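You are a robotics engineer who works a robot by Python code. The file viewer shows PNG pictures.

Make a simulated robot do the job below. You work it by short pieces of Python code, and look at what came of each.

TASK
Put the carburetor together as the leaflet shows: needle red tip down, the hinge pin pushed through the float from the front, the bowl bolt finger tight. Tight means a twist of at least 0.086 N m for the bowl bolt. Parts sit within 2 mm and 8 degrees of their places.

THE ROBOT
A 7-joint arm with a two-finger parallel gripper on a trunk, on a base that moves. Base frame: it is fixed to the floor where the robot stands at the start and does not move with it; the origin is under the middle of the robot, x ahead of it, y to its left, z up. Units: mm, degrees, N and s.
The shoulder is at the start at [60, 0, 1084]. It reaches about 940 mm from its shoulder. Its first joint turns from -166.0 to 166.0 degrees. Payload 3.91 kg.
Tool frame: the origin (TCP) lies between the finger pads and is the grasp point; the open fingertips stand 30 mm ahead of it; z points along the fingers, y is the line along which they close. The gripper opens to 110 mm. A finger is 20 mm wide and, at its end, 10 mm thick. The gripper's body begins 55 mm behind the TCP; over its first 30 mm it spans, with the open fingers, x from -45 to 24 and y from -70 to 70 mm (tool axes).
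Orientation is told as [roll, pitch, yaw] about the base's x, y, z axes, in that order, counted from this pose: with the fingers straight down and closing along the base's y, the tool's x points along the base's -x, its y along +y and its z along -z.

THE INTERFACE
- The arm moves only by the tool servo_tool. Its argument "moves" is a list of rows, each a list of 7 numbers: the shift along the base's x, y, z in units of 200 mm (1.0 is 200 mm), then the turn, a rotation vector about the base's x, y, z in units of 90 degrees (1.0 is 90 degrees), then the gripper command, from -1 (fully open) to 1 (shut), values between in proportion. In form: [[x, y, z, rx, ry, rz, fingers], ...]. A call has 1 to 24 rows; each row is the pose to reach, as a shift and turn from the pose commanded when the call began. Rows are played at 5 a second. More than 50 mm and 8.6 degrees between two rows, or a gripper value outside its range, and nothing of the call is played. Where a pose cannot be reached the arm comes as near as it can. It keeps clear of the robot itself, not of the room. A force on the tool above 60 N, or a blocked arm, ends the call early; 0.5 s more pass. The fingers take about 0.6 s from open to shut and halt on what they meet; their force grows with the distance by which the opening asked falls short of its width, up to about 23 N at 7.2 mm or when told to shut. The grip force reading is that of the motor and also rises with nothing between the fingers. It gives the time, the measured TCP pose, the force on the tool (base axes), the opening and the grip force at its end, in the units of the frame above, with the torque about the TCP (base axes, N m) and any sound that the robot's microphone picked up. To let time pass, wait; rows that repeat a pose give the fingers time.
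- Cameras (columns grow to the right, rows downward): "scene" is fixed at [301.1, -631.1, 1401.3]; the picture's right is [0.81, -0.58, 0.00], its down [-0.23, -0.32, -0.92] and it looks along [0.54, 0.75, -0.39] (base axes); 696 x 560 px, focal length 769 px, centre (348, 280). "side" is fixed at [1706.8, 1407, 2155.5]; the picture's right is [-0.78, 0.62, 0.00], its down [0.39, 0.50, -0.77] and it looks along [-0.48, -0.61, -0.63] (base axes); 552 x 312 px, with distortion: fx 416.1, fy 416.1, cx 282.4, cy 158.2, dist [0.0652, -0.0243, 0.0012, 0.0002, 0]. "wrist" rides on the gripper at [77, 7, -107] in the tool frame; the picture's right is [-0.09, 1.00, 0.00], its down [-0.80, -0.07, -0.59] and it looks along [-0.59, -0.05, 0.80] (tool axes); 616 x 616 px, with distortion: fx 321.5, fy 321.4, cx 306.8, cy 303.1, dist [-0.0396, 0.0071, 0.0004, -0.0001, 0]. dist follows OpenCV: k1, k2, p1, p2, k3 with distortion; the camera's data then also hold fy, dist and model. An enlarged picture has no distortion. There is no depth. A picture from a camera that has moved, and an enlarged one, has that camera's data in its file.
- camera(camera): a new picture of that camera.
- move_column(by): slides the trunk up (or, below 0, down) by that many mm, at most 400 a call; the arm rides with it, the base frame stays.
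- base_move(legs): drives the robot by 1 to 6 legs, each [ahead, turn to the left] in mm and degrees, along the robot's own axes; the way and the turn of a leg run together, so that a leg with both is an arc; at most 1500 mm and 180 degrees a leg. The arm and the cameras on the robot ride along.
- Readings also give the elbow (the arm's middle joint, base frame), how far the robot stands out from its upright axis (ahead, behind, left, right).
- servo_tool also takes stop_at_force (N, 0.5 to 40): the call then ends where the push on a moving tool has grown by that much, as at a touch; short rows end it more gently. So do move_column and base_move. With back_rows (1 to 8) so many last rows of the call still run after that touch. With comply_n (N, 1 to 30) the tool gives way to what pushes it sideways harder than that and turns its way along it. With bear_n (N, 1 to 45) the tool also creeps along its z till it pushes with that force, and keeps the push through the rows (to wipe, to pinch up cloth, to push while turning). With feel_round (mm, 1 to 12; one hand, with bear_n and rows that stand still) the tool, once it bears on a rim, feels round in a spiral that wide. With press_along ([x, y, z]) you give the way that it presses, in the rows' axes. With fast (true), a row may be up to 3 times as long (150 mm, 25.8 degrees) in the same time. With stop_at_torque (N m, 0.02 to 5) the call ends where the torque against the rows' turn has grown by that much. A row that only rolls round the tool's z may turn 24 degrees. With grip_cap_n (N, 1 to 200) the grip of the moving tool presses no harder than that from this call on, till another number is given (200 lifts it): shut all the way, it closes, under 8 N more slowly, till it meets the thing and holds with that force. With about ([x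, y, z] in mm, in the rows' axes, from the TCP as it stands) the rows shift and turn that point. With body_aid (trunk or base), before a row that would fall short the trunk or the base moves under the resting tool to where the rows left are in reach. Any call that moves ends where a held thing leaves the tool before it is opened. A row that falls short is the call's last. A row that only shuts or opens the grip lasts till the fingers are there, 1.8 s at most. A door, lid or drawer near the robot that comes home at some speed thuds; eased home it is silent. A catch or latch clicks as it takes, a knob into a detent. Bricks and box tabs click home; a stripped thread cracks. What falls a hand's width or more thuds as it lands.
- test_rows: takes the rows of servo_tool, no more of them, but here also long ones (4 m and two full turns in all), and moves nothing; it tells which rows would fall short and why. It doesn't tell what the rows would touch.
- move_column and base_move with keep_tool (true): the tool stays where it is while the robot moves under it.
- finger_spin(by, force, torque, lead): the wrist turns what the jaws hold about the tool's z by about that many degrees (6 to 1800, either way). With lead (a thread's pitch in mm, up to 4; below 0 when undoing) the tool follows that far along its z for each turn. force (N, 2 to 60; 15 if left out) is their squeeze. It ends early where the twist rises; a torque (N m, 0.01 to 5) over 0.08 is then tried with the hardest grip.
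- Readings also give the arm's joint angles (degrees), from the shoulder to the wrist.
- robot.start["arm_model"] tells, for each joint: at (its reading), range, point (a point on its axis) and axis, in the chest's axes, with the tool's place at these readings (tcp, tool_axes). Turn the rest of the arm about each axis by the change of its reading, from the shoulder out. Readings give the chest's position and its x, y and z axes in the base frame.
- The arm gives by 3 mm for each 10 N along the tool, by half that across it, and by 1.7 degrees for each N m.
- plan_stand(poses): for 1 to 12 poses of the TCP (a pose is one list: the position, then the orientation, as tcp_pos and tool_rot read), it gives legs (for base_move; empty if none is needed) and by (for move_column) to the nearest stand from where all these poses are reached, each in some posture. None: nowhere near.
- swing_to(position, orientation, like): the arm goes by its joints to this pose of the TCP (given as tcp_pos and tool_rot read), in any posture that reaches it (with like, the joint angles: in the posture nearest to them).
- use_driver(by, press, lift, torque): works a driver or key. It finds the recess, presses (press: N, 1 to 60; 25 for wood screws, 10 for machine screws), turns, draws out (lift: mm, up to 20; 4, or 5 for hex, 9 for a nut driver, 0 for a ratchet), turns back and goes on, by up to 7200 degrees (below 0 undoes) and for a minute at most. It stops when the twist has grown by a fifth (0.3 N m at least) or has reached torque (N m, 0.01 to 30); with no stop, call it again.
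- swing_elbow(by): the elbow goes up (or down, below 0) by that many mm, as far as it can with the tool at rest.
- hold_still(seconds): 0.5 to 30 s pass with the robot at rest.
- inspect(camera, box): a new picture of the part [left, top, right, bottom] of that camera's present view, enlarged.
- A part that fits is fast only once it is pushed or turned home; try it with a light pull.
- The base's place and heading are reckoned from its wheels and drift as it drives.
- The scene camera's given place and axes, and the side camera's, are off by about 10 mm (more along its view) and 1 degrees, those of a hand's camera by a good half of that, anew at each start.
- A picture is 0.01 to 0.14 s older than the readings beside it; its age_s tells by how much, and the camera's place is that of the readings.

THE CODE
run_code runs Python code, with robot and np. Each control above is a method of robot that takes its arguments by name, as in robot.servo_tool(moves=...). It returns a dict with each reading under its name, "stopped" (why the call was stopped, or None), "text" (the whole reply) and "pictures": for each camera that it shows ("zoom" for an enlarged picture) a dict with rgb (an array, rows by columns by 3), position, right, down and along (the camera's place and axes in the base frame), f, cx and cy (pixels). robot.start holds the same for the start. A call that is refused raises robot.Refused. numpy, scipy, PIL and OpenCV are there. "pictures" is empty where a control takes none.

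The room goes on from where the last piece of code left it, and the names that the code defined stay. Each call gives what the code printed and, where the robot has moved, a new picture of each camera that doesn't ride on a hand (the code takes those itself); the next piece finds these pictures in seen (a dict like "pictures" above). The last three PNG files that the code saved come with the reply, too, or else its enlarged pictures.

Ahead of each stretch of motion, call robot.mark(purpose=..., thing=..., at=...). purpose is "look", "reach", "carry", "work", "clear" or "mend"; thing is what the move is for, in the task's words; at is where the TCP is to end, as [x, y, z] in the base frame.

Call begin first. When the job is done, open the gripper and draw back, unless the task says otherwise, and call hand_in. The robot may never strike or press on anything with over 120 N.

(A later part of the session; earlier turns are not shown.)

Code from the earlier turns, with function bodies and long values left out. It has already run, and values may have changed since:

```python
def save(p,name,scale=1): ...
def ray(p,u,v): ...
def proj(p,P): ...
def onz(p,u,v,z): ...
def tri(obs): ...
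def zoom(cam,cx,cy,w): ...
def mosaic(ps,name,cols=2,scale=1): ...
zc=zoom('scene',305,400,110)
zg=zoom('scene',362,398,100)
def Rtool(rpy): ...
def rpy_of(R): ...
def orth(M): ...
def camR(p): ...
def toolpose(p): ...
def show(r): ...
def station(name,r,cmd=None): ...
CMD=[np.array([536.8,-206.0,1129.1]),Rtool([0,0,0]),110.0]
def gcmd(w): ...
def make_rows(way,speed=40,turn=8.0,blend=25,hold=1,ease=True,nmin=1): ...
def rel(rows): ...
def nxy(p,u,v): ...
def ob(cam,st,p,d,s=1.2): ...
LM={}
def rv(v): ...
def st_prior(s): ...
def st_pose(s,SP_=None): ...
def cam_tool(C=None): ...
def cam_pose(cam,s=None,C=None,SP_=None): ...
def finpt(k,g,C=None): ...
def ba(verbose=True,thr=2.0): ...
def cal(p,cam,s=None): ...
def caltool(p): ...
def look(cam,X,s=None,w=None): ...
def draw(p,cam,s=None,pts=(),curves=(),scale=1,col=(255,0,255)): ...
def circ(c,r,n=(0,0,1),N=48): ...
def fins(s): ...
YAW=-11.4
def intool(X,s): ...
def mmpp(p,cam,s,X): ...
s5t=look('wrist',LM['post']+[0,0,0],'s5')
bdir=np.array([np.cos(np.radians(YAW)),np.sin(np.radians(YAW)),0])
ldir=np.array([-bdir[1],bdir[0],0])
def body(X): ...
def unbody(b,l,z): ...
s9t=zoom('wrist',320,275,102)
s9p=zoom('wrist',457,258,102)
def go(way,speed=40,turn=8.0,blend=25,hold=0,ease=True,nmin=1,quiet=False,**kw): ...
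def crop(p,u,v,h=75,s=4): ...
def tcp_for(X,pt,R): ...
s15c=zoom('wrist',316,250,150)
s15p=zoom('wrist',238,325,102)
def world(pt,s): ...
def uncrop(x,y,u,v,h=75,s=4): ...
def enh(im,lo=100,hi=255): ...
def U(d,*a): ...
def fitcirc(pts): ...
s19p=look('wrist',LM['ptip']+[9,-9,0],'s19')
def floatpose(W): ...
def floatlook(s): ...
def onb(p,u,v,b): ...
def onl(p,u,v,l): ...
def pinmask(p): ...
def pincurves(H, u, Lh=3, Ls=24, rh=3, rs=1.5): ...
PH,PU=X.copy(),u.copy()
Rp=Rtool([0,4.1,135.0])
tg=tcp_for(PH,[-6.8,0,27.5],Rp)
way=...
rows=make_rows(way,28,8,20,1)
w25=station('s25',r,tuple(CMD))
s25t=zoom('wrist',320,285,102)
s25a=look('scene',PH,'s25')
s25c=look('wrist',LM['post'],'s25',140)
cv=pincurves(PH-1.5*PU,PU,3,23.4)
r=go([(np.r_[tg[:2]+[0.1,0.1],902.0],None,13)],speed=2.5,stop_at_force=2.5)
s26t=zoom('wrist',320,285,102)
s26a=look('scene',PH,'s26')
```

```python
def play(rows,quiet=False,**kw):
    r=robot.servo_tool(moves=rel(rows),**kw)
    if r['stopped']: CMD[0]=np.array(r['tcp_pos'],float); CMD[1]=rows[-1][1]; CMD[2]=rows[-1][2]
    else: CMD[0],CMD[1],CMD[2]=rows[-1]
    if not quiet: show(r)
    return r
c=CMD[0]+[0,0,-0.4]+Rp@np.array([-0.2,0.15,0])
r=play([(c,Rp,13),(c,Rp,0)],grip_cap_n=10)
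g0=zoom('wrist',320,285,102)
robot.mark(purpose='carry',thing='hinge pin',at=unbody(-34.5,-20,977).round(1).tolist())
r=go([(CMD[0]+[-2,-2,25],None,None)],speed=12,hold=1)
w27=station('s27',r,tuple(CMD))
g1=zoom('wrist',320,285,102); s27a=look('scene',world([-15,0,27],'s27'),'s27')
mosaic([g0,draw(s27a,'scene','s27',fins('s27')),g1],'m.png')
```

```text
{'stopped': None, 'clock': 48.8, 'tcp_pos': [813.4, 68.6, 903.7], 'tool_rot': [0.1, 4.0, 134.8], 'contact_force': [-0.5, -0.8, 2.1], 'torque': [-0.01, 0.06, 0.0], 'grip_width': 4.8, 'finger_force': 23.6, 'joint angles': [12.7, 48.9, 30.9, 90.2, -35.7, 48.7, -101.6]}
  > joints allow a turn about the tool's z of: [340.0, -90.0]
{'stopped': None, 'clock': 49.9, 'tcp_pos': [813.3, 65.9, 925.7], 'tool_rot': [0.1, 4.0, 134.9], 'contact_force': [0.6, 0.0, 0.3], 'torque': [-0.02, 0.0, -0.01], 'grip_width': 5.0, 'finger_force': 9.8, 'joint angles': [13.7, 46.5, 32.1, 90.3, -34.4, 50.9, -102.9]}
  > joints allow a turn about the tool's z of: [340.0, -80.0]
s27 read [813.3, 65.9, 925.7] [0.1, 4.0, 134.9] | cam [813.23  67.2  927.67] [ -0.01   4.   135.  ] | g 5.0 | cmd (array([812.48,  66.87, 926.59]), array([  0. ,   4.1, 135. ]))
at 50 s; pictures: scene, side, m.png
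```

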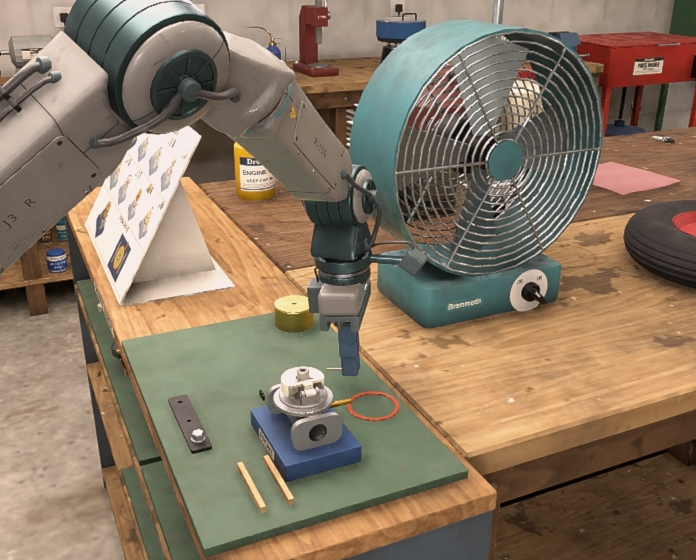

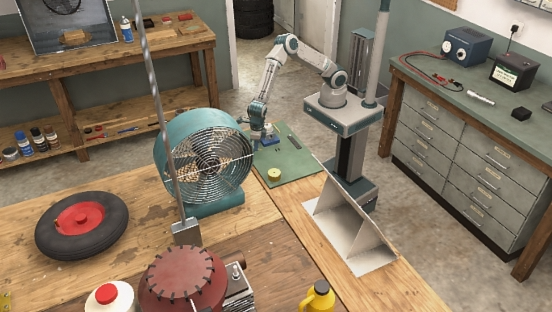

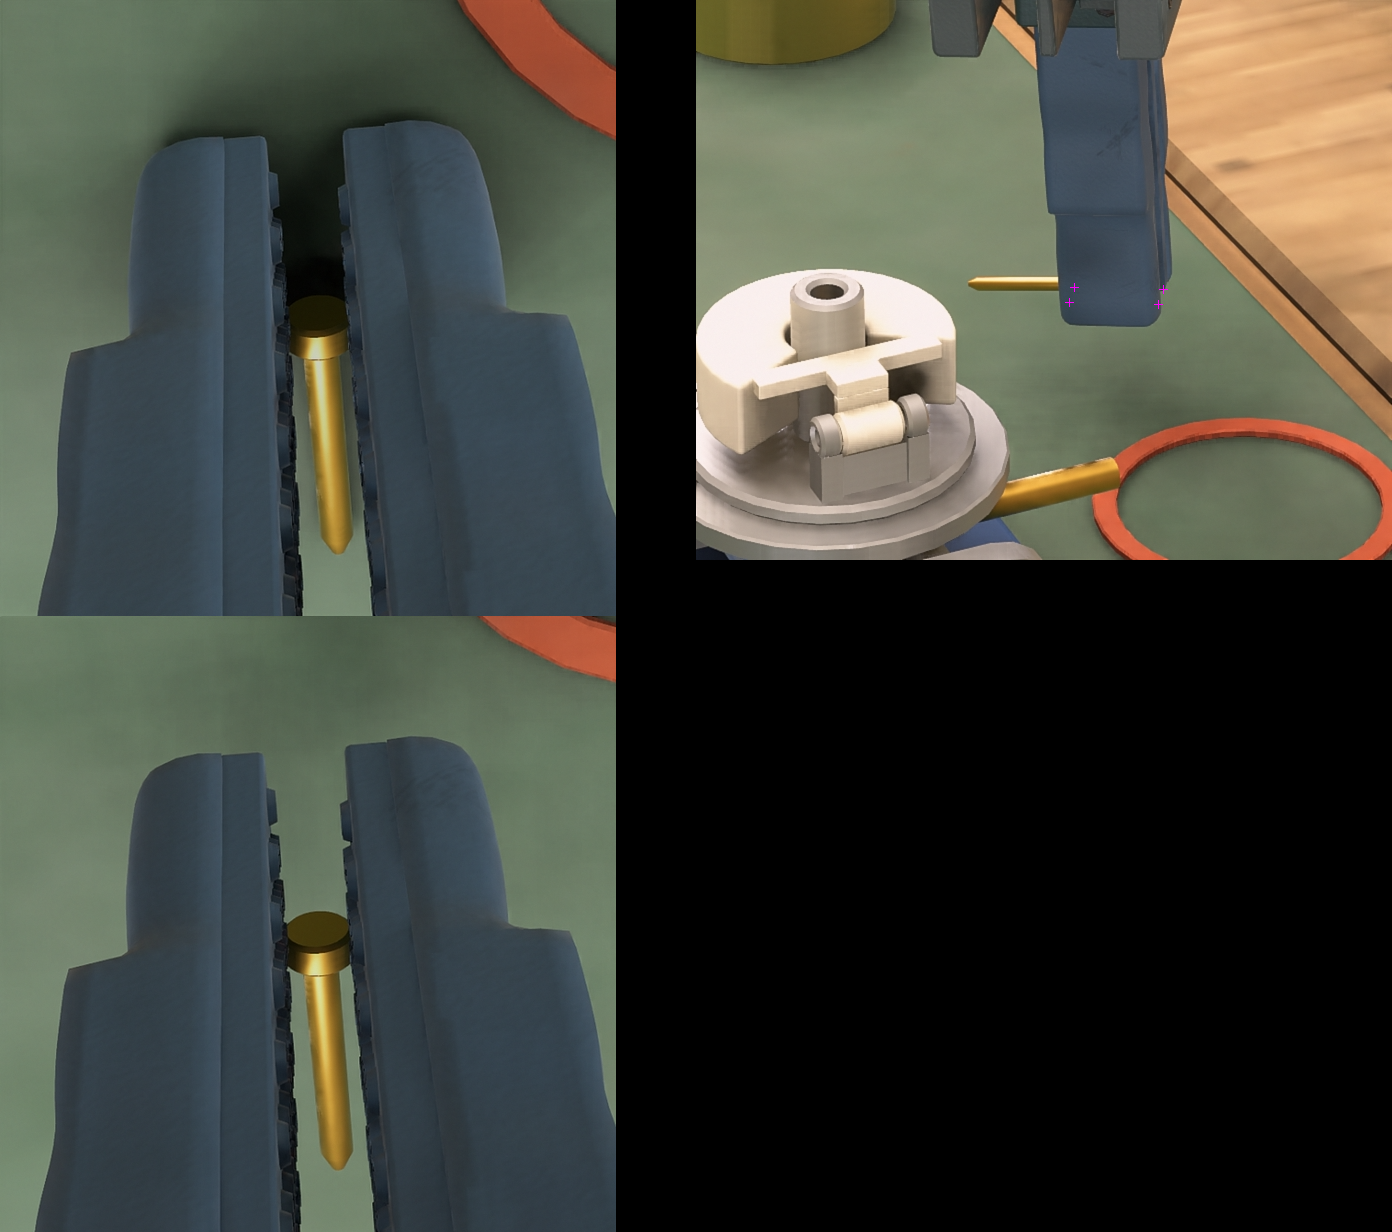

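```python
def shaftline(p,u0,u1,vc,hw=16):
    im=np.asarray(p['rgb']).astype(float); m=(im[...,0]-im[...,2]); out=[]
    for u in range(u0,u1):
        v0=int(round(vc(u) if callable(vc) else vc)); col=im[v0-hw:v0+hw+1,u]; w=np.clip((col[:,0]-col[:,1]+5)/18,0,1)
        out.append((u+.5,(w*np.arange(v0-hw,v0+hw+1)).sum()/w.sum()+.5,w.sum()))
    return np.array(out)
ob('wrist','s27',g1,dict(Tptip=(340,551)),1.5); ob('scene','s27',s27a,dict(Tptip=(274,284.5)),1.2); ob('scene','s27',s27a,{'F+-':(468,290)},2.5)
LM['Tptip']=np.array([-32,0,27.])
_=ba(False,1.8)
o,d=ray(caltool(g1),320,326); hd=o+d*(27.4-o[2])/d[2]
print(LM['Tptip'],hd,np.linalg.norm(LM['Tptip']-hd))
pt=LM['Tptip'].copy(); uu=(pt-hd)/np.linalg.norm(pt-hd); pitch=np.degrees(np.arcsin(-uu[2])); print('tip up by',pitch,'yaw',np.degrees(uu[1]))
Ri=Rtool([0,float(np.clip(pitch,0,2.5)),YAW])
pre=tcp_for(unbody(-14.5,-20,949.8),pt,Ri); print(pre,body(pre))
way=[([790,48,1000],Rtool([0,3.5,102]),None),([725,0,1020],Rtool([0,2.5,52]),None),(pre+[-3,0,34],Rtool([0,pitch,YAW+2]),None),(pre+[-2,0.4,6],Ri,None),(pre,None,None)]
rows=make_rows(way,24,8.4,25,2); print(len(rows),robot.test_rows(moves=rel(rows)[:24])['text']); print(np.array([np.r_[body(p+R@[0,0,30]),body(p+R@pt)] for p,R,_ in rows]).round())
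```

```text
rms 0.49 [(('wrist', 's18', 'post'), [0.8, 1.9])]
[-32.1654451    0.43181439  27.29218374] [-7.34733591  0.13730177 27.4       ] 24.820090775581914
tip up by 0.24888852726755833 yaw 0.6798657901469486
[650.67176157 -10.75431236 977.23165007] [-46.54658682 -20.43181439 977.23165007]
23 every row is in reach
[[ 96.  84. 906.  70. 103. 906.]
 [ 92.  79. 921.  69. 101. 921.]
 [ 87.  73. 939.  67.  98. 939.]
 [ 83.  68. 954.  67.  95. 955.]
 [ 77.  61. 965.  65.  91. 966.]
 [ 69.  52. 973.  61.  83. 974.]
 [ 59.  42. 977.  56.  74. 978.]
 [ 50.  32. 980.  51.  64. 981.]
 [ 41.  23. 984.  47.  54. 985.]
 [ 33.  15. 986.  43.  45. 987.]
 [ 24.   8. 988.  38.  37. 989.]
 [ 15.   2. 988.  33.  29. 990.]
 [  5.  -2. 988.  26.  21. 989.]
 [ -5.  -6. 987.  19.  15. 988.]
 [-15.  -9. 985.  12.   8. 987.]
 [-24. -12. 984.   5.   1. 986.]
 [-37. -17. 982.  -6.  -8. 984.]
 [-46. -20. 977. -14. -15. 980.]
 [-49. -21. 970. -17. -20. 973.]
 [-48. -20. 954. -16. -20. 956.]
 [-47. -20. 947. -14. -20. 950.]
 [-47. -20. 947. -14. -20. 950.]
 [-47. -20. 947. -14. -20. 950.]]
at 50 s; pictures: scene, side
```

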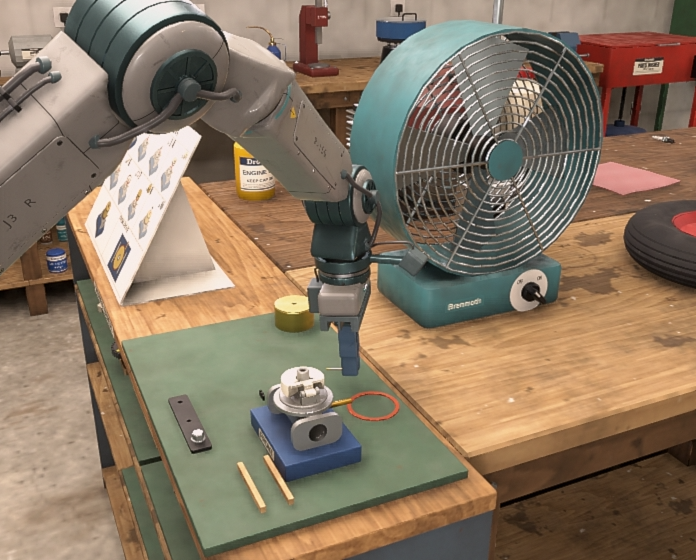

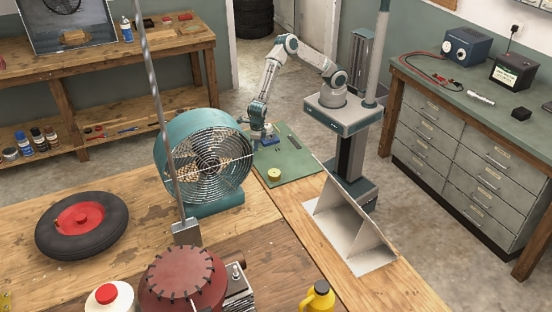

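```python
Ri=Rtool([0,0.4,YAW-0.6])
pre=tcp_for(unbody(-15.5,-20,949.4),pt,Ri)
way=[([790,48,1000],Rtool([0,3.5,102]),None),([725,0,1020],Rtool([0,2.5,52]),None),(pre+[-3,0,34],Rtool([0,.4,YAW+2]),None),(pre+[-2,0.4,6],Ri,None),(pre+[-1,0.2,2],None,None)]
rows=make_rows(way,24,8.4,25,0); rows+=[(pre,Ri,0.)]*min(3,24-len(rows))
r=play(rows)
w28=station('s28',r,tuple(CMD))
def pinlook(s):
    t=zoom('wrist',320,295,102); a=look('scene',LM['post'],s); b=look('wrist',LM['bolt'],s); c=look('wrist',LM['post'],s)
    mosaic([draw(t,'wrist',s,[unbody(-10.5,-20,949.75)]),draw(b,'wrist',s,[LM['bolt']]),draw(c,'wrist',s,[LM['post']])],'n.png',3)
    cr=(330,420,125,4)
    mosaic([crop(a,*cr)[200:800]],'m.png',1)
    return t,a,b,c
s28t,s28a,s28b,s28c=pinlook('s28')
```

```text
{'stopped': None, 'clock': 54.8, 'tcp_pos': [648.9, -11.5, 978.1], 'tool_rot': [-0.1, 0.6, -11.8], 'contact_force': [0.1, 0.9, -0.9], 'torque': [0.04, -0.01, -0.02], 'grip_width': 5.0, 'finger_force': 9.8, 'joint angles': [8.1, 19.2, 7.4, 121.8, -3.7, 39.8, 13.7]}
  > mean force: [0.15, 0.11, -0.04]
  > joints allow a turn about the tool's z of: [220.0, -240.0]
s28 read [648.9, -11.5, 978.1] [-0.1, 0.6, -11.8] | cam [648.58 -10.78 977.35] [ -0.08   0.49 -11.76] | g 5.0 | cmd (array([649.83, -10.24, 976.92]), array([ -0. ,   0.4, -12. ]))
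at 55 s; pictures: scene, side, n.png, m.png
```

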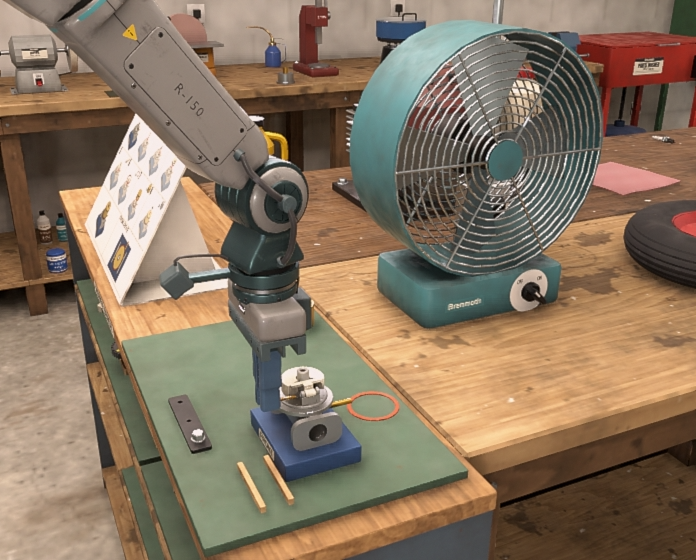

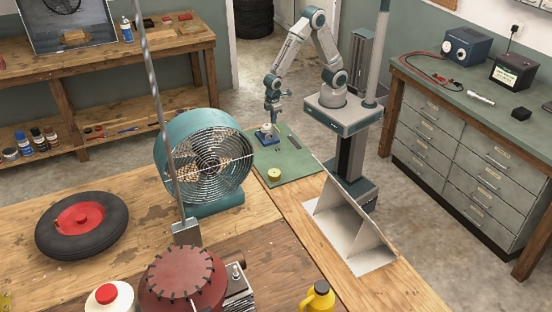

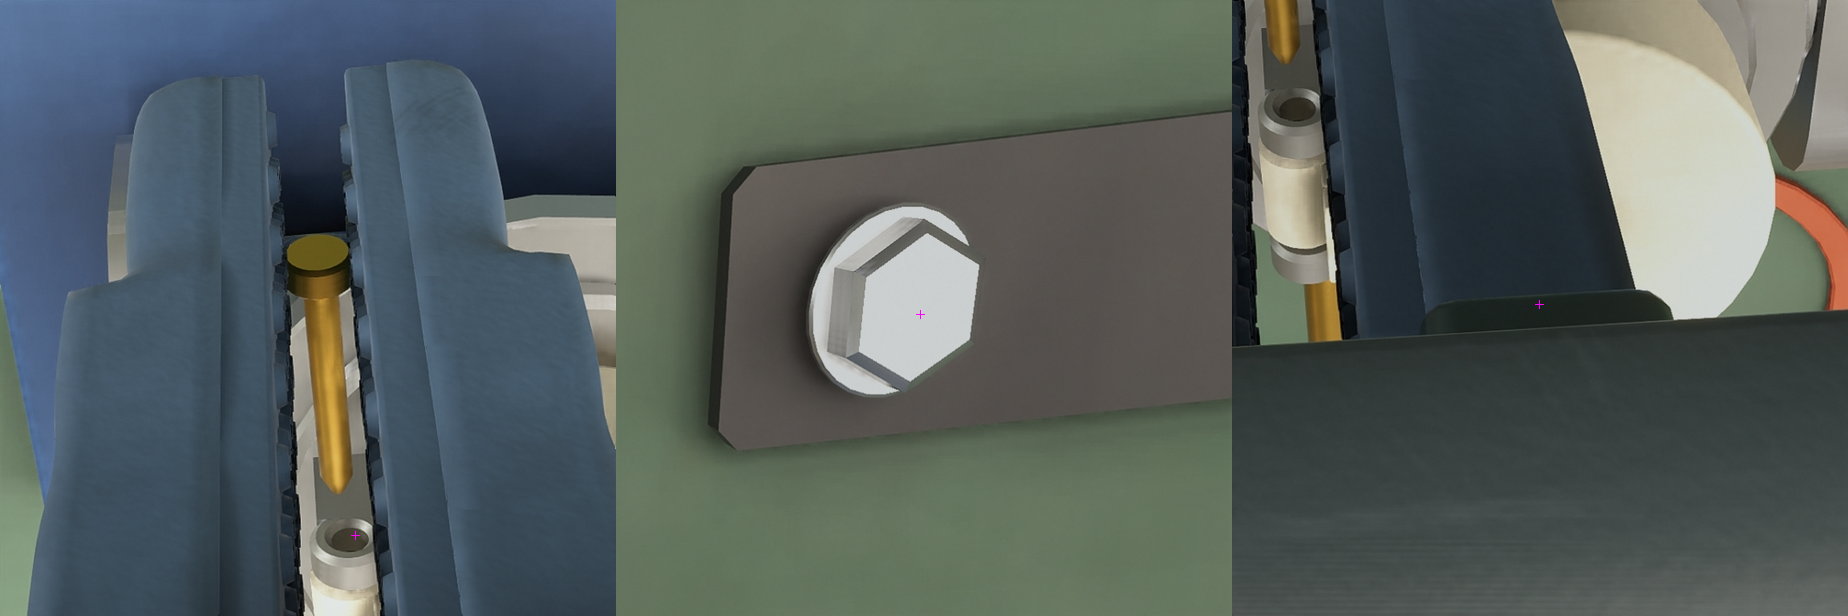

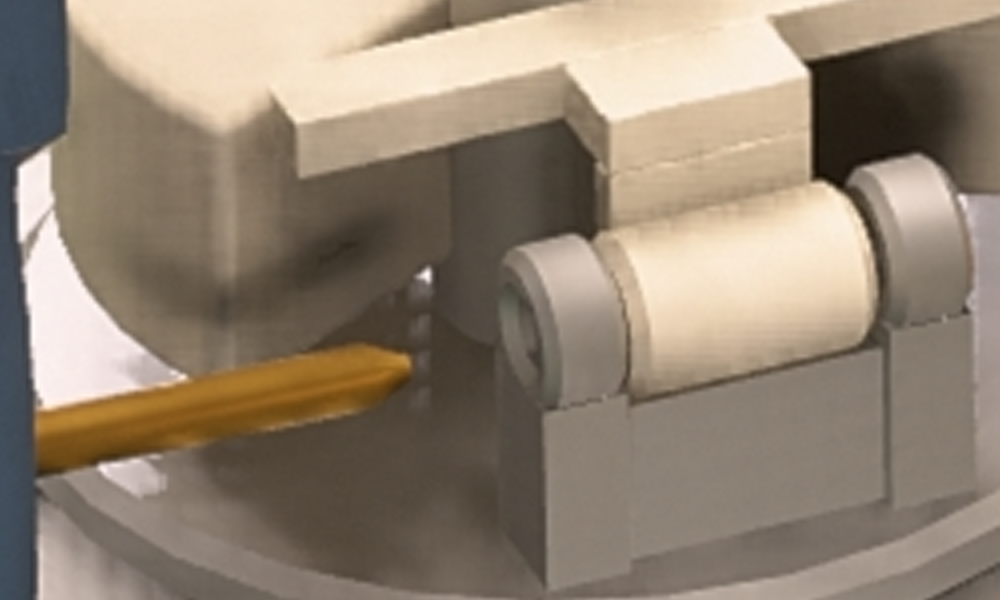

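```python
cr=(330,420,125,4)
LM['hole']=unbody(-10.5,-20,949.75)
ob('wrist','s28',s28t,dict(hole=(345,536.5),Tptip2=(338,490))); ob('wrist','s28',s28b,dict(bolt=(302,306)))
ob('scene','s28',s28a,U(dict(Tptip2=(409,566)),*cr),.8); ob('scene',None,s28a,U(dict(hole=(519,527)),*cr),.8)
ob('wrist','s5',s5t,dict(hole=(120,151)),2); ob('wrist','s9',s9t,dict(hole=(70,133)),2)
LM['Tptip2']=LM['Tptip'].copy()
_=ba(False,1.8)
tip=world(LM['Tptip2'],'s28'); print('hole',body(LM['hole']),'tip',body(tip),LM['Tptip2'],st_pose('s28')[0]-CMD[0],rpy_of(st_pose('s28')[1]))
o,d=ray(caltool(s28t),319,266); hd=o+d*(27.4-o[2])/d[2]; print('head',hd,body(world(hd,'s28')))
lh=body(world(hd,'s28'))[1]
print('shaft',body(onl(cal(s28a,'scene'),*uncrop(40,642,*cr),0.7*lh+0.3*body(tip)[1])))
```

```text
rms 0.5 [(('scene', None, 'lug1'), [-1.9, 0.9]), (('wrist', 's18', 'post'), [0.8, 1.9])]
hole [-10.46015018 -20.21768395 950.07394819] tip [-16.003961   -20.59267084 949.72293727] [-31.99924055   0.23944486  27.22998309] [-0.40617905 -0.45913885  0.32381278] [ -0.10829041   0.51507746 -11.75843054]
head [-7.3841872   0.05831187 27.4       ] [-40.62019849 -20.62013229 949.77455123]
shaft [-33.8266566  -20.61189385 950.17889586]
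at 55 s; pictures: none, as the robot has not moved
```

```python
pt=LM['Tptip2'].copy()
tipc=CMD[0]+CMD[1]@pt
Ri=Rtool([0,-0.2,YAW-0.6])
t1=tipc+0.3*ldir+[0,0,0.2]
r=go([(tcp_for(t1+2*bdir,pt,Ri),Ri,None),(tcp_for(t1+12.6*bdir,pt,Ri),None,None)],speed=1.5,blend=.5,stop_at_force=2.5)
w29=station('s29',r,tuple(CMD))
s29t,s29a,s29b,s29c=pinlook('s29')
```

```text
{'stopped': None, 'clock': 57.2, 'tcp_pos': [660.8, -13.6, 976.4], 'tool_rot': [0.2, -0.2, -12.2], 'contact_force': [0.3, 0.5, -0.2], 'torque': [-0.03, -0.02, 0.01], 'grip_width': 5.0, 'finger_force': 10.2, 'joint angles': [8.1, 20.3, 7.2, 120.1, -3.7, 39.7, 13.8]}
  > joints allow a turn about the tool's z of: [220.0, -240.0]
s29 read [660.8, -13.6, 976.4] [0.2, -0.2, -12.2] | cam [660.55 -13.31 977.5 ] [  0.07  -0.15 -12.18] | g 5.0 | cmd (array([661.96, -12.38, 976.78]), array([  0. ,  -0.2, -12. ]))
at 57 s; pictures: scene, side, n.png, m.png
```

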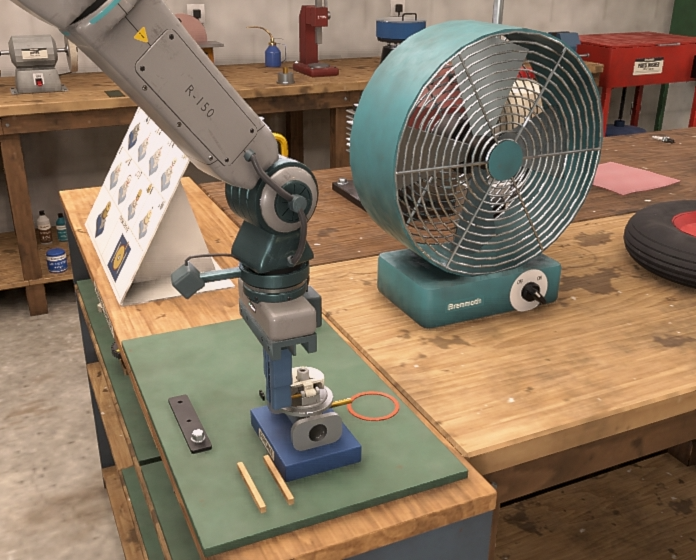

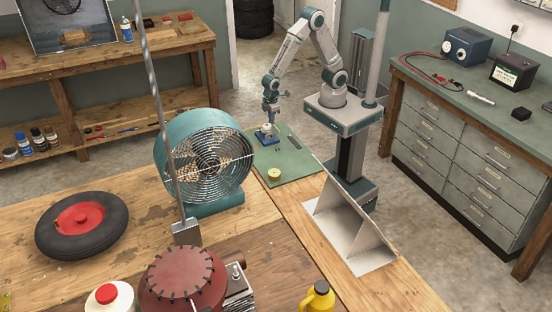

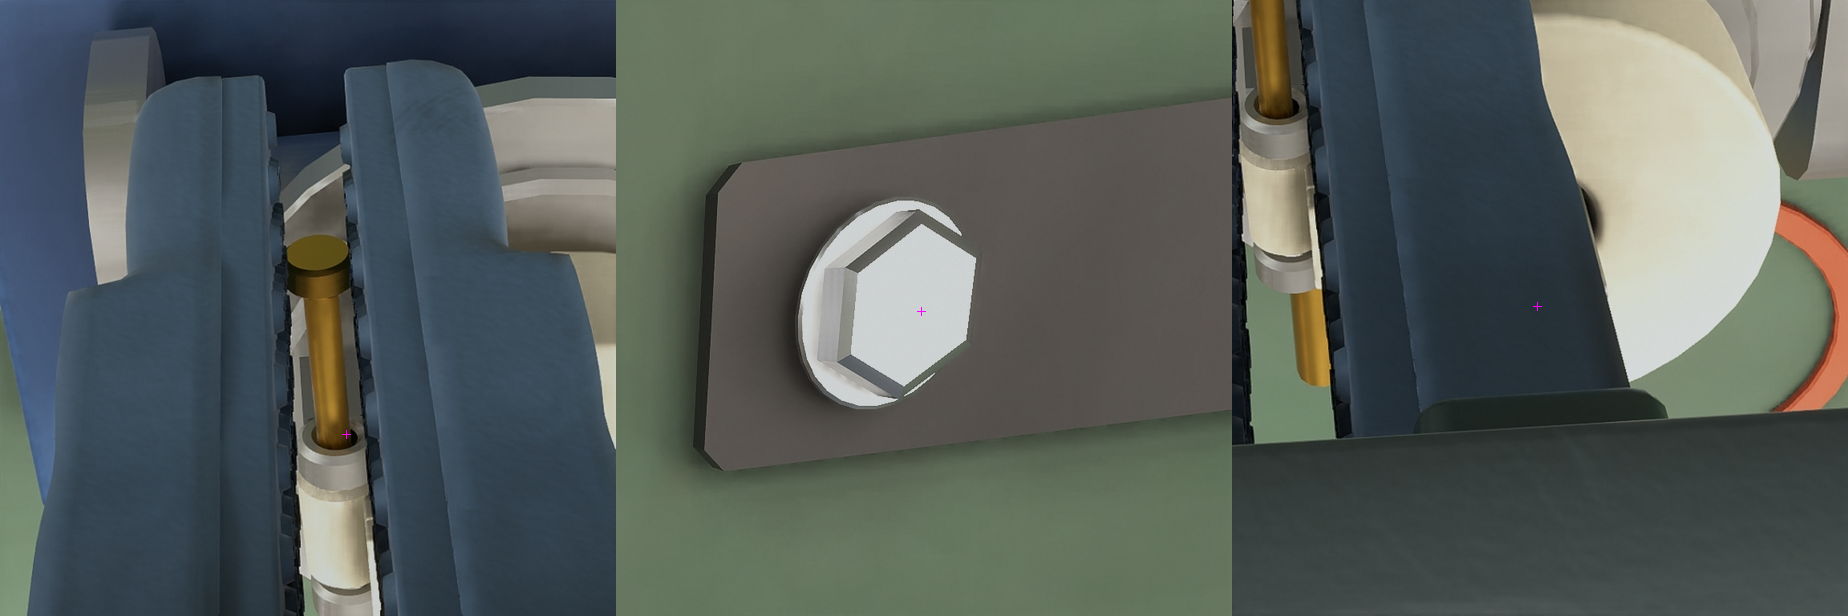

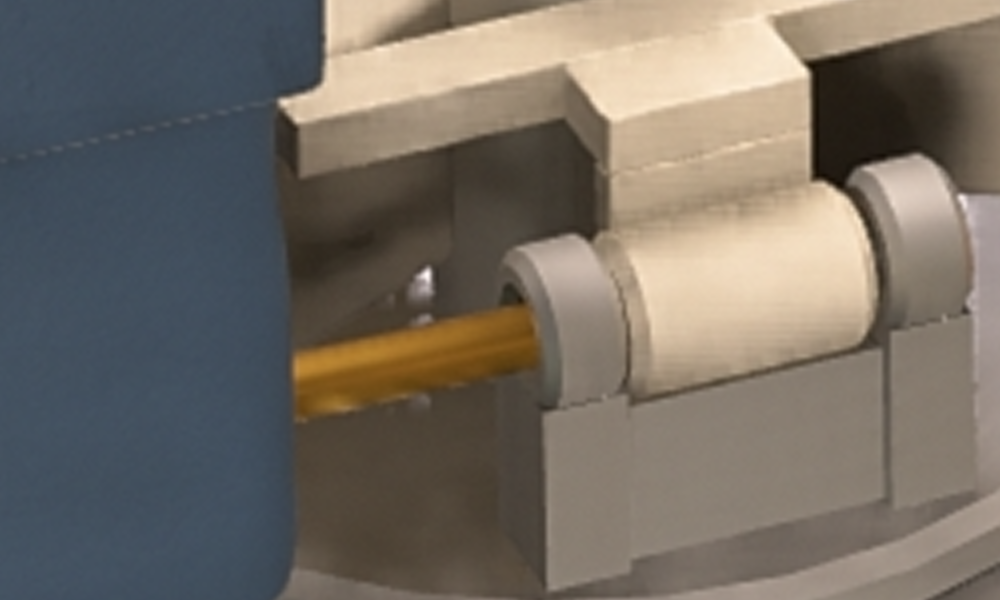

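```python
ob('wrist','s29',s29t,dict(hole=(335,437)),1.5); ob('wrist','s29',s29b,dict(bolt=(297,305)))
# finger's step corner as a tool-fixed mark in the scene camera
q=cal(s29a,'scene')
print('finger edge b',body(onl(q,*uncrop(293,650,*cr),-30)),body(onl(cal(s28a,'scene'),*uncrop(36,710,*cr),-30)))
_=ba(False,1.8)
print(body(world(pt,'s29')),[body(f).round(1) for f in fins('s29')],st_pose('s29')[0]-CMD[0],body(CMD[0]))
print('shaft',body(onl(q,*uncrop(300,586,*cr),-20.4)),body(onl(q,*uncrop(500,544,*cr),-20.4)))
print('float corner',body(onl(q,*uncrop(222,335,*cr),-12)),body(onl(q,*uncrop(299,377,*cr),-12.8)))
```

```text
finger edge b [-25.18943253 -30.         952.95987968] [-37.36251209 -30.         952.97338474]
rms 0.5 [(('scene', None, 'lug1'), [-1.9, 0.9]), (('wrist', 's18', 'post'), [0.9, 1.9])]
[ -3.66415167 -20.44158267 949.46348132] [array([-45.3, -23.3, 946.5]), array([-26.1, -23.6, 946.6]), array([-45.2, -16.8, 946.6]), array([-26. , -17.1, 946.6])] [-0.7418104  -0.44868241 -0.19723965] [-35.11807052 -19.70506923 976.78147846]
shaft [-21.27979865 -20.4        949.82684346] [-11.58660396 -20.4        949.5834736 ]
float corner [-21.66903376 -12.         958.4167478 ] [-18.30142117 -12.8        955.81284978]
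at 57 s; pictures: none, as the robot has not moved
```

```python
r=go([(CMD[0]+1.3*bdir,None,None)],speed=1.5,stop_at_force=2.5,quiet=True)
r=go([(CMD[0],None,12.2)])
w30=station('s30',r,tuple(CMD))
s30t,s30a,s30b,s30c=pinlook('s30')
```

```text
{'stopped': None, 'clock': 58.5, 'tcp_pos': [663.5, -12.2, 975.7], 'tool_rot': [0.2, -0.2, -12.2], 'contact_force': [-0.1, -0.6, 0.0], 'torque': [-0.01, 0.01, -0.04], 'grip_width': 11.8, 'finger_force': 0.1, 'joint angles': [8.1, 20.6, 7.2, 119.8, -3.7, 39.8, 13.8]}
  > mean force: [-0.1, -0.28, -0.39]
  > joints allow a turn about the tool's z of: [220.0, -240.0]
s30 read [663.5, -12.2, 975.7] [0.2, -0.2, -12.2] | cam [662.28 -13.84 977.53] [  0.1   -0.18 -12.24] | g 11.8 | cmd (array([663.23, -12.64, 976.78]), array([  0. ,  -0.2, -12. ]))
at 59 s; pictures: scene, side, n.png, m.png
```

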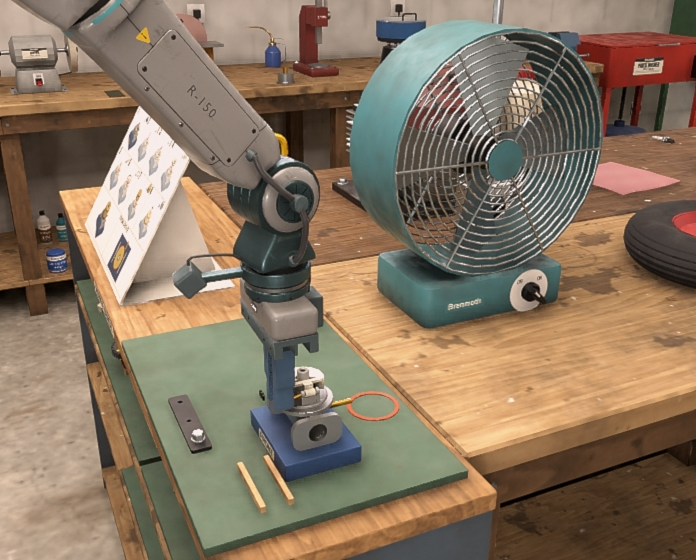

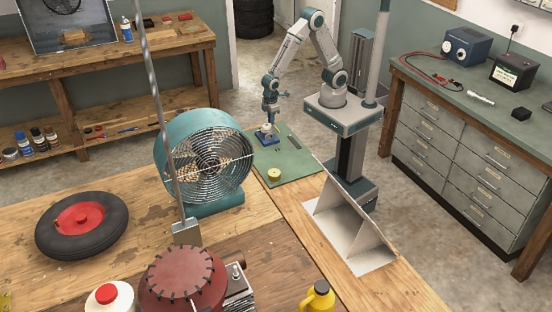

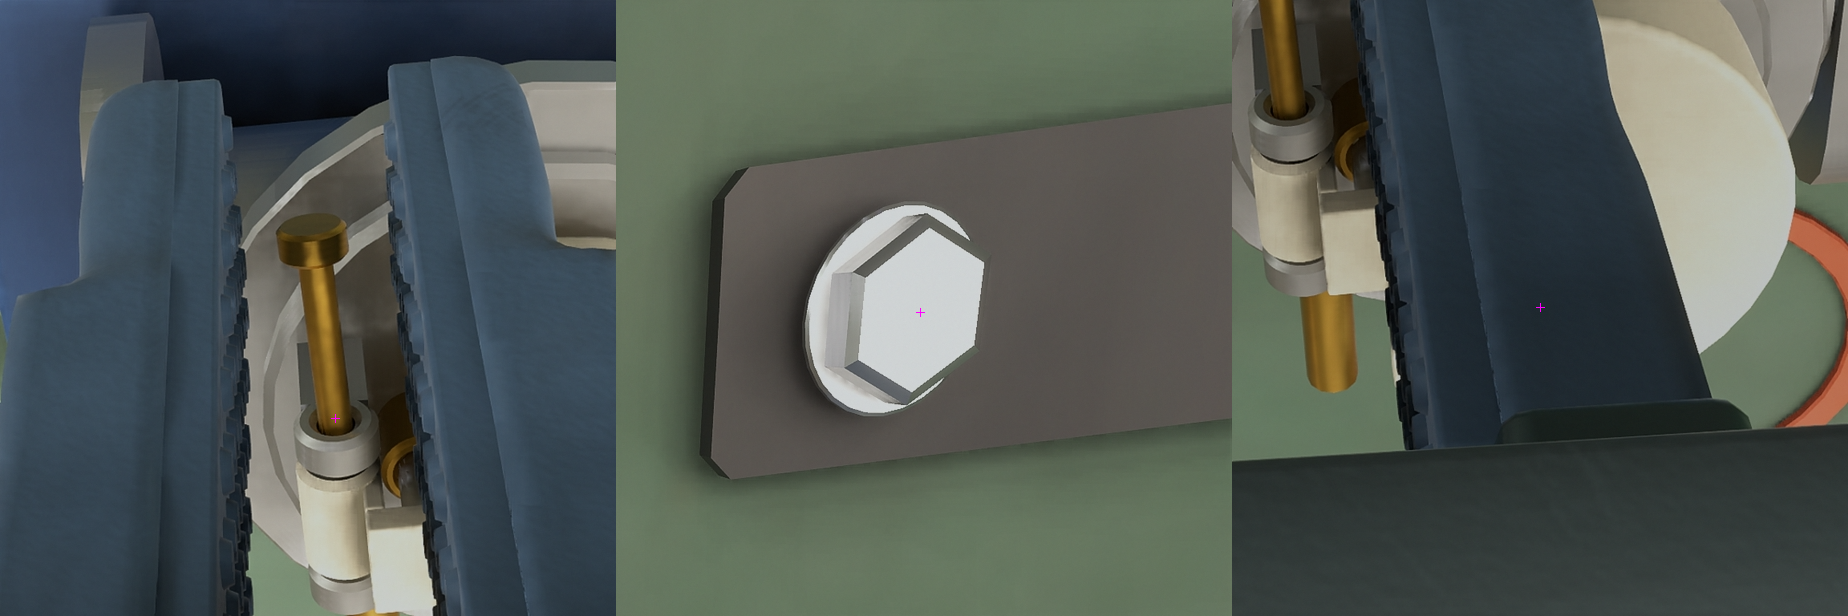

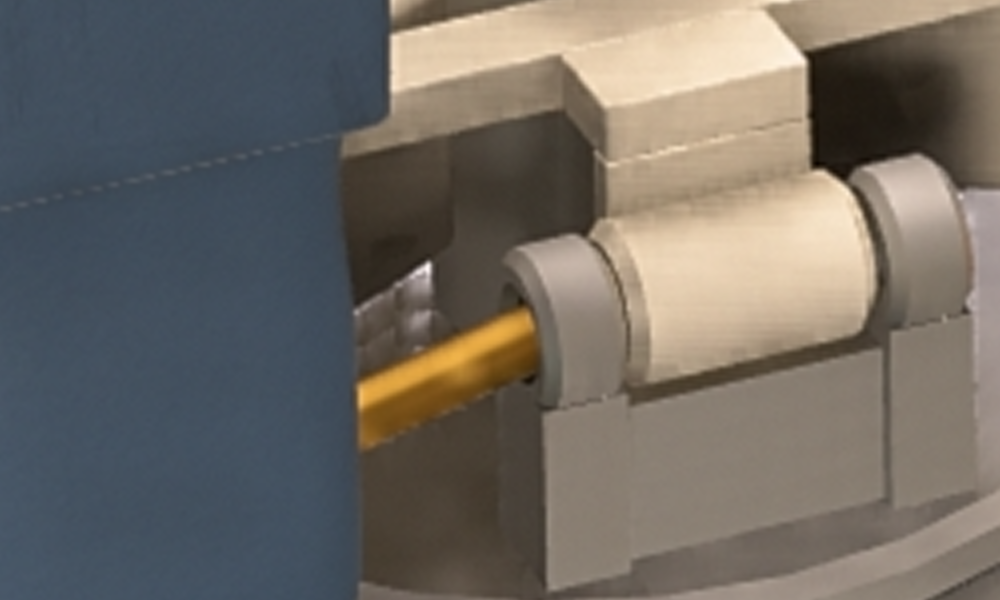

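```python
ob('wrist','s30',s30t,dict(hole=(336,421)),1.5); ob('wrist','s30',s30b,dict(bolt=(305,310)))
_=ba(False,2)
q=cal(s30a,'scene')
A=body(onl(q,*uncrop(365,614,*cr),-20.4)); B=body(onl(q,*uncrop(510,548,*cr),-20.3)); print(A,B,np.degrees(np.arctan2(B[2]-A[2],B[0]-A[0])))
o,d=ray(cal(s30t,'wrist','s30'),312,240)
for z in (944,944.5,945,945.5): 
    X=body(o+d*(z-o[2])/d[2]); print(X, A[2]+(X[0]-A[0])*(B[2]-A[2])/(B[0]-A[0]))
print(body(CMD[0]),body(st_pose('s30')[0]))
print('flange top',body(tri([(cal(s15c,'wrist','s15'),316,58),(cal(zc,'scene'),430,488)])[0]))
```

```text
rms 0.5 []
[-18.19005907 -20.4        947.54341559] [-11.06885733 -20.3        949.16981498] 12.86503139063629
[-25.78138919 -20.82482354 944.        ] 945.8096443671243
[-26.10782709 -20.81786387 944.5       ] 945.7350897574684
[-26.434265  -20.8109042 945.       ] 945.6605351478125
[-26.76070291 -20.80394453 945.5       ] 945.5859805381566
[-33.81645813 -19.72208647 976.78147846] [-34.0225716  -20.40204233 976.63972731]
flange top [  0.11628826 -41.94236859 911.41520113]
at 59 s; pictures: none, as the robot has not moved
```

```python
robot.mark(purpose='work',thing='hinge pin',at=unbody(-23.5,-30.4,976).round(1).tolist())
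Rq=Rtool([0,0,YAW])
r=go([(unbody(-43,-20,976),None,None),(unbody(-42.5,-30.3,972),Rq,None),(unbody(-40,-30.4,971.8),None,None)],speed=4.5,blend=2.5,stop_at_force=3)
w31=station('s31',r,tuple(CMD))
s31t,s31a,s31b,s31c=pinlook('s31')
```

```text
{'stopped': None, 'clock': 60.2, 'tcp_pos': [653.6, -21.8, 972.9], 'tool_rot': [0.2, -0.1, -11.7], 'contact_force': [-0.6, 0.9, -0.4], 'torque': [0.01, -0.01, 0.04], 'grip_width': 11.8, 'finger_force': 0.0, 'joint angles': [9.3, 20.2, 7.0, 121.4, -3.6, 38.5, 11.9]}
  > joints allow a turn about the tool's z of: [220.0, -240.0]
s31 read [653.6, -21.8, 972.9] [0.2, -0.1, -11.7] | cam [654.58 -22.76 973.  ] [  0.16  -0.16 -11.72] | g 11.8 | cmd (array([655.06, -21.88, 971.8 ]), array([  0. ,   0. , -11.4]))
at 60 s; pictures: scene, side, n.png, m.png
```

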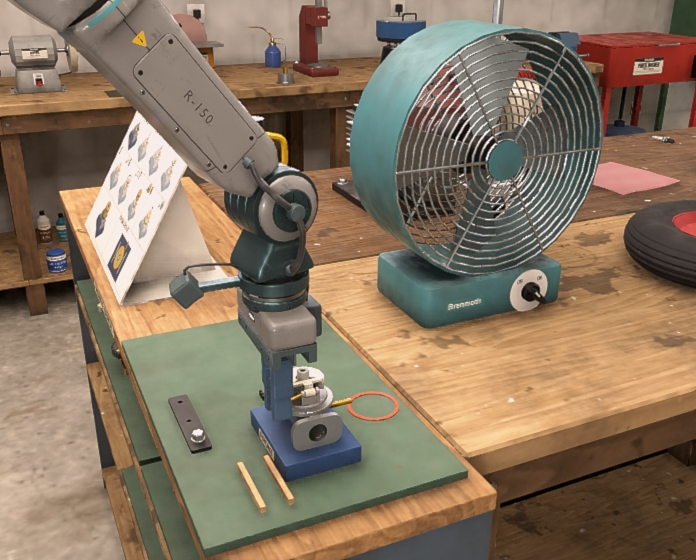

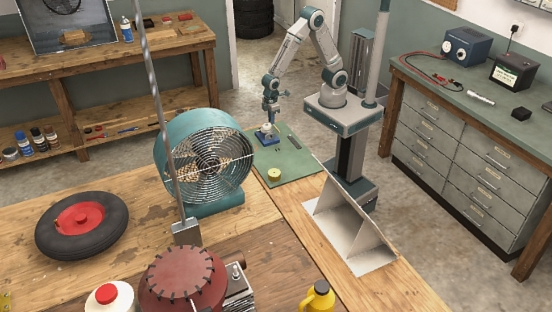

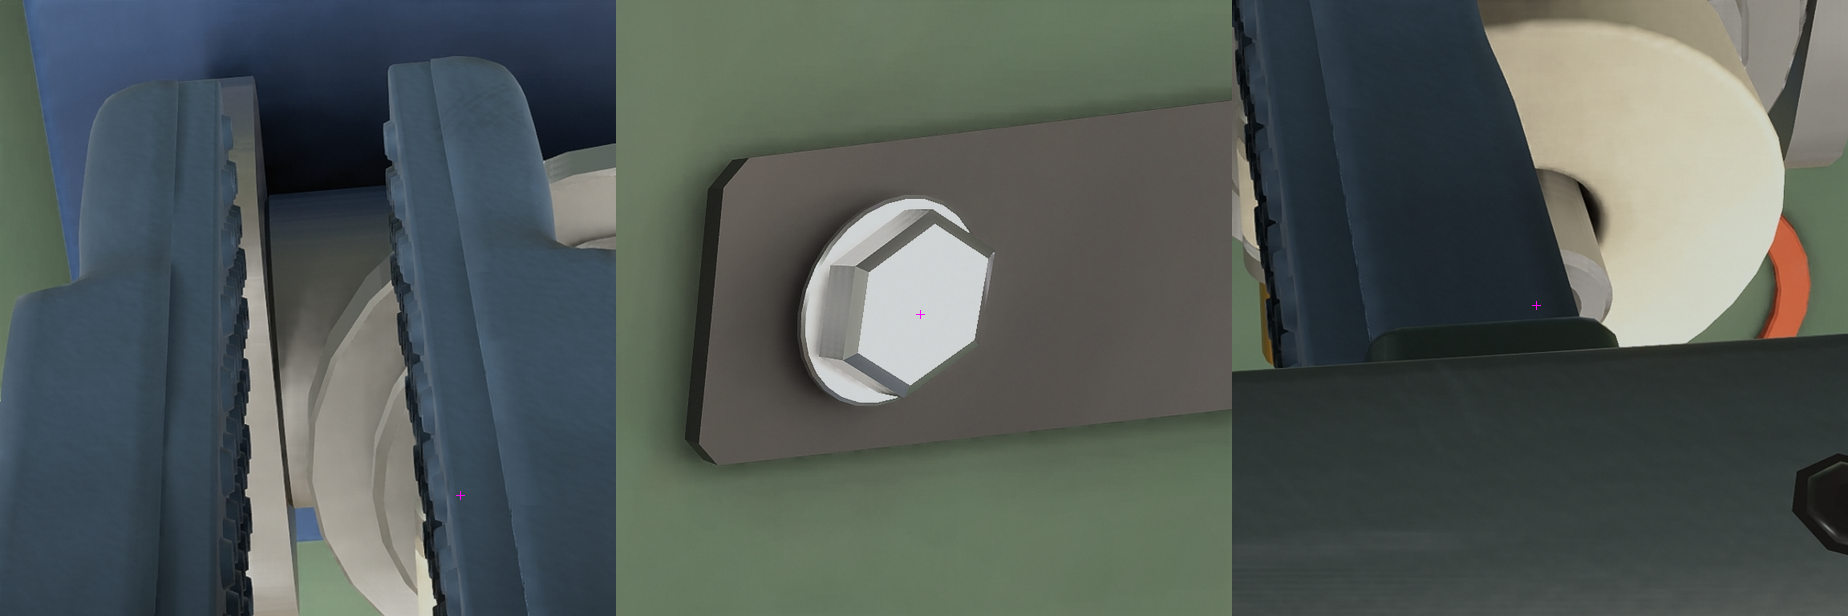

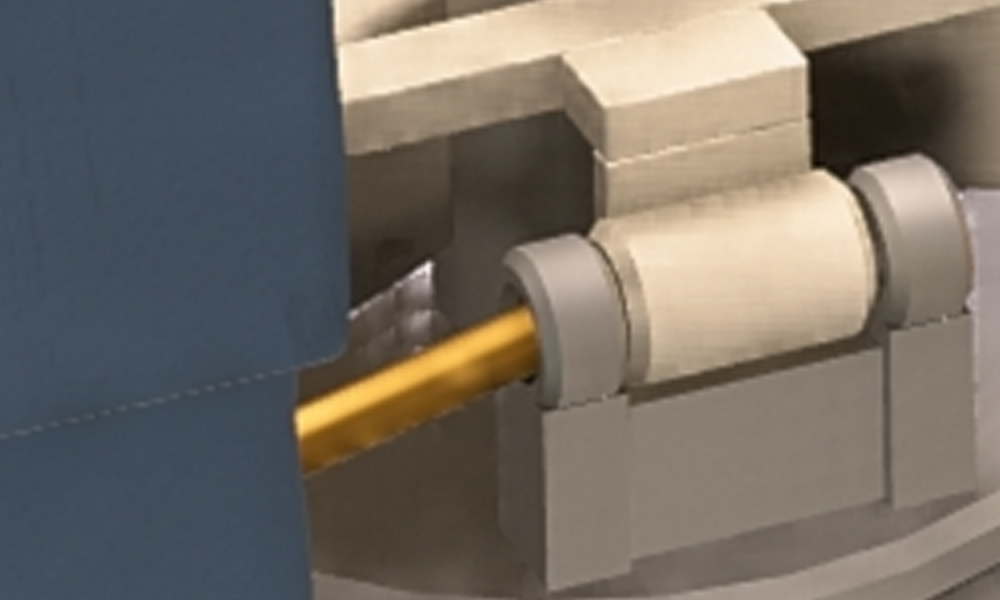

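```python
r=go([(unbody(-38.6,-30.4,971.9),None,None),(unbody(-31,-29.9,976.2),None,None)],speed=1.5,blend=.5,stop_at_force=2.5)
w32=station('s32',r,tuple(CMD))
s32a=look('scene',LM['post'],'s32'); s32d=look('side',LM['post'],None,40)
mosaic([crop(s32a,390,410,100,4),crop(s32d,276,157,133,3)],'m.png')
```

```text
{'stopped': None, 'clock': 62.4, 'tcp_pos': [664.9, -23.2, 977.3], 'tool_rot': [0.2, -0.1, -11.7], 'contact_force': [-1.1, 1.1, 0.4], 'torque': [0.02, 0.0, 0.02], 'grip_width': 11.8, 'finger_force': 0.1, 'joint angles': [9.3, 20.8, 7.0, 119.4, -3.6, 39.9, 11.8]}
  > joints allow a turn about the tool's z of: [220.0, -240.0]
s32 read [664.9, -23.2, 977.3] [0.2, -0.1, -11.7] | cam [663.77 -23.85 976.62] [  0.14  -0.1  -11.71] | g 11.8 | cmd (array([663.98, -23.17, 976.2 ]), array([  0. ,   0. , -11.4]))
at 63 s; pictures: scene, side, m.png
```

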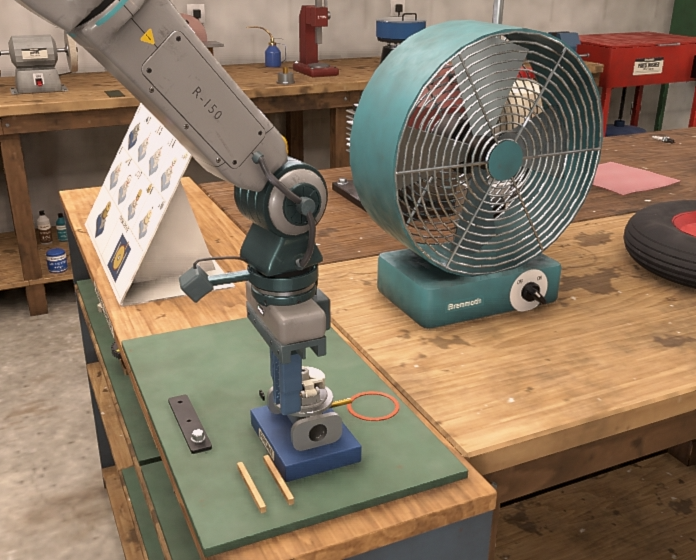

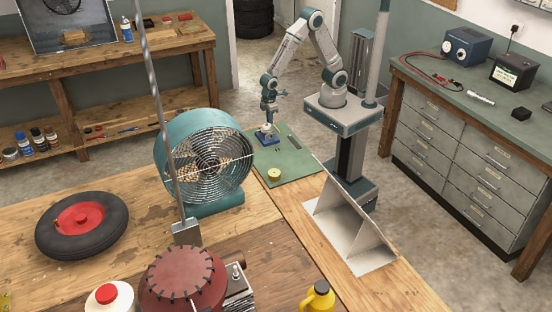

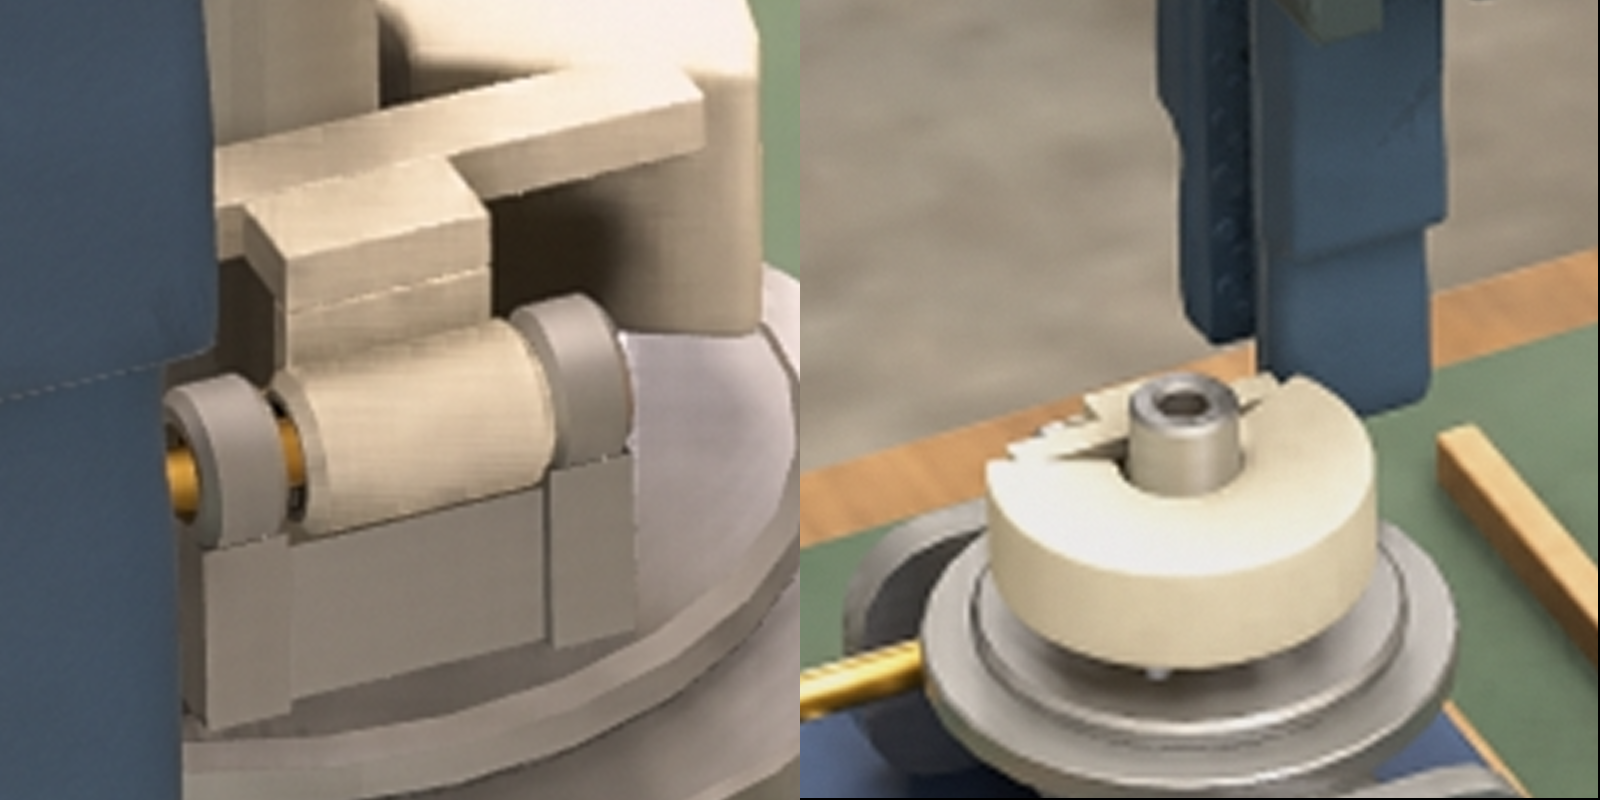

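```python
r=go([(unbody(-21.5,-29.9,976.2),None,None)],speed=1.3,stop_at_force=4)
w33=station('s33',r,tuple(CMD)); print(body(CMD[0]))
s33a=look('scene',LM['post'],'s33'); s33t=zoom('wrist',335,305,102)
mosaic([crop(s33a,390,410,100,4),s33t],'m.png')
```

```text
{'stopped': None, 'clock': 64.5, 'tcp_pos': [671.6, -24.3, 976.9], 'tool_rot': [0.1, 0.0, -11.7], 'contact_force': [-4.2, -0.3, 1.0], 'torque': [-0.03, 0.07, -0.02], 'grip_width': 12.0, 'finger_force': 0.0, 'joint angles': [9.3, 21.7, 6.9, 117.9, -3.7, 40.7, 11.7]}
  > joints allow a turn about the tool's z of: [220.0, -240.0]
s33 read [671.6, -24.3, 976.9] [0.1, 0.0, -11.7] | cam [670.89 -25.31 977.39] [  0.12  -0.   -11.68] | g 12.0 | cmd (array([673.29, -25.05, 976.2 ]), array([  0. ,   0. , -11.4]))
[-21.5 -29.9 976.2]
at 65 s; pictures: scene, side, m.png
```

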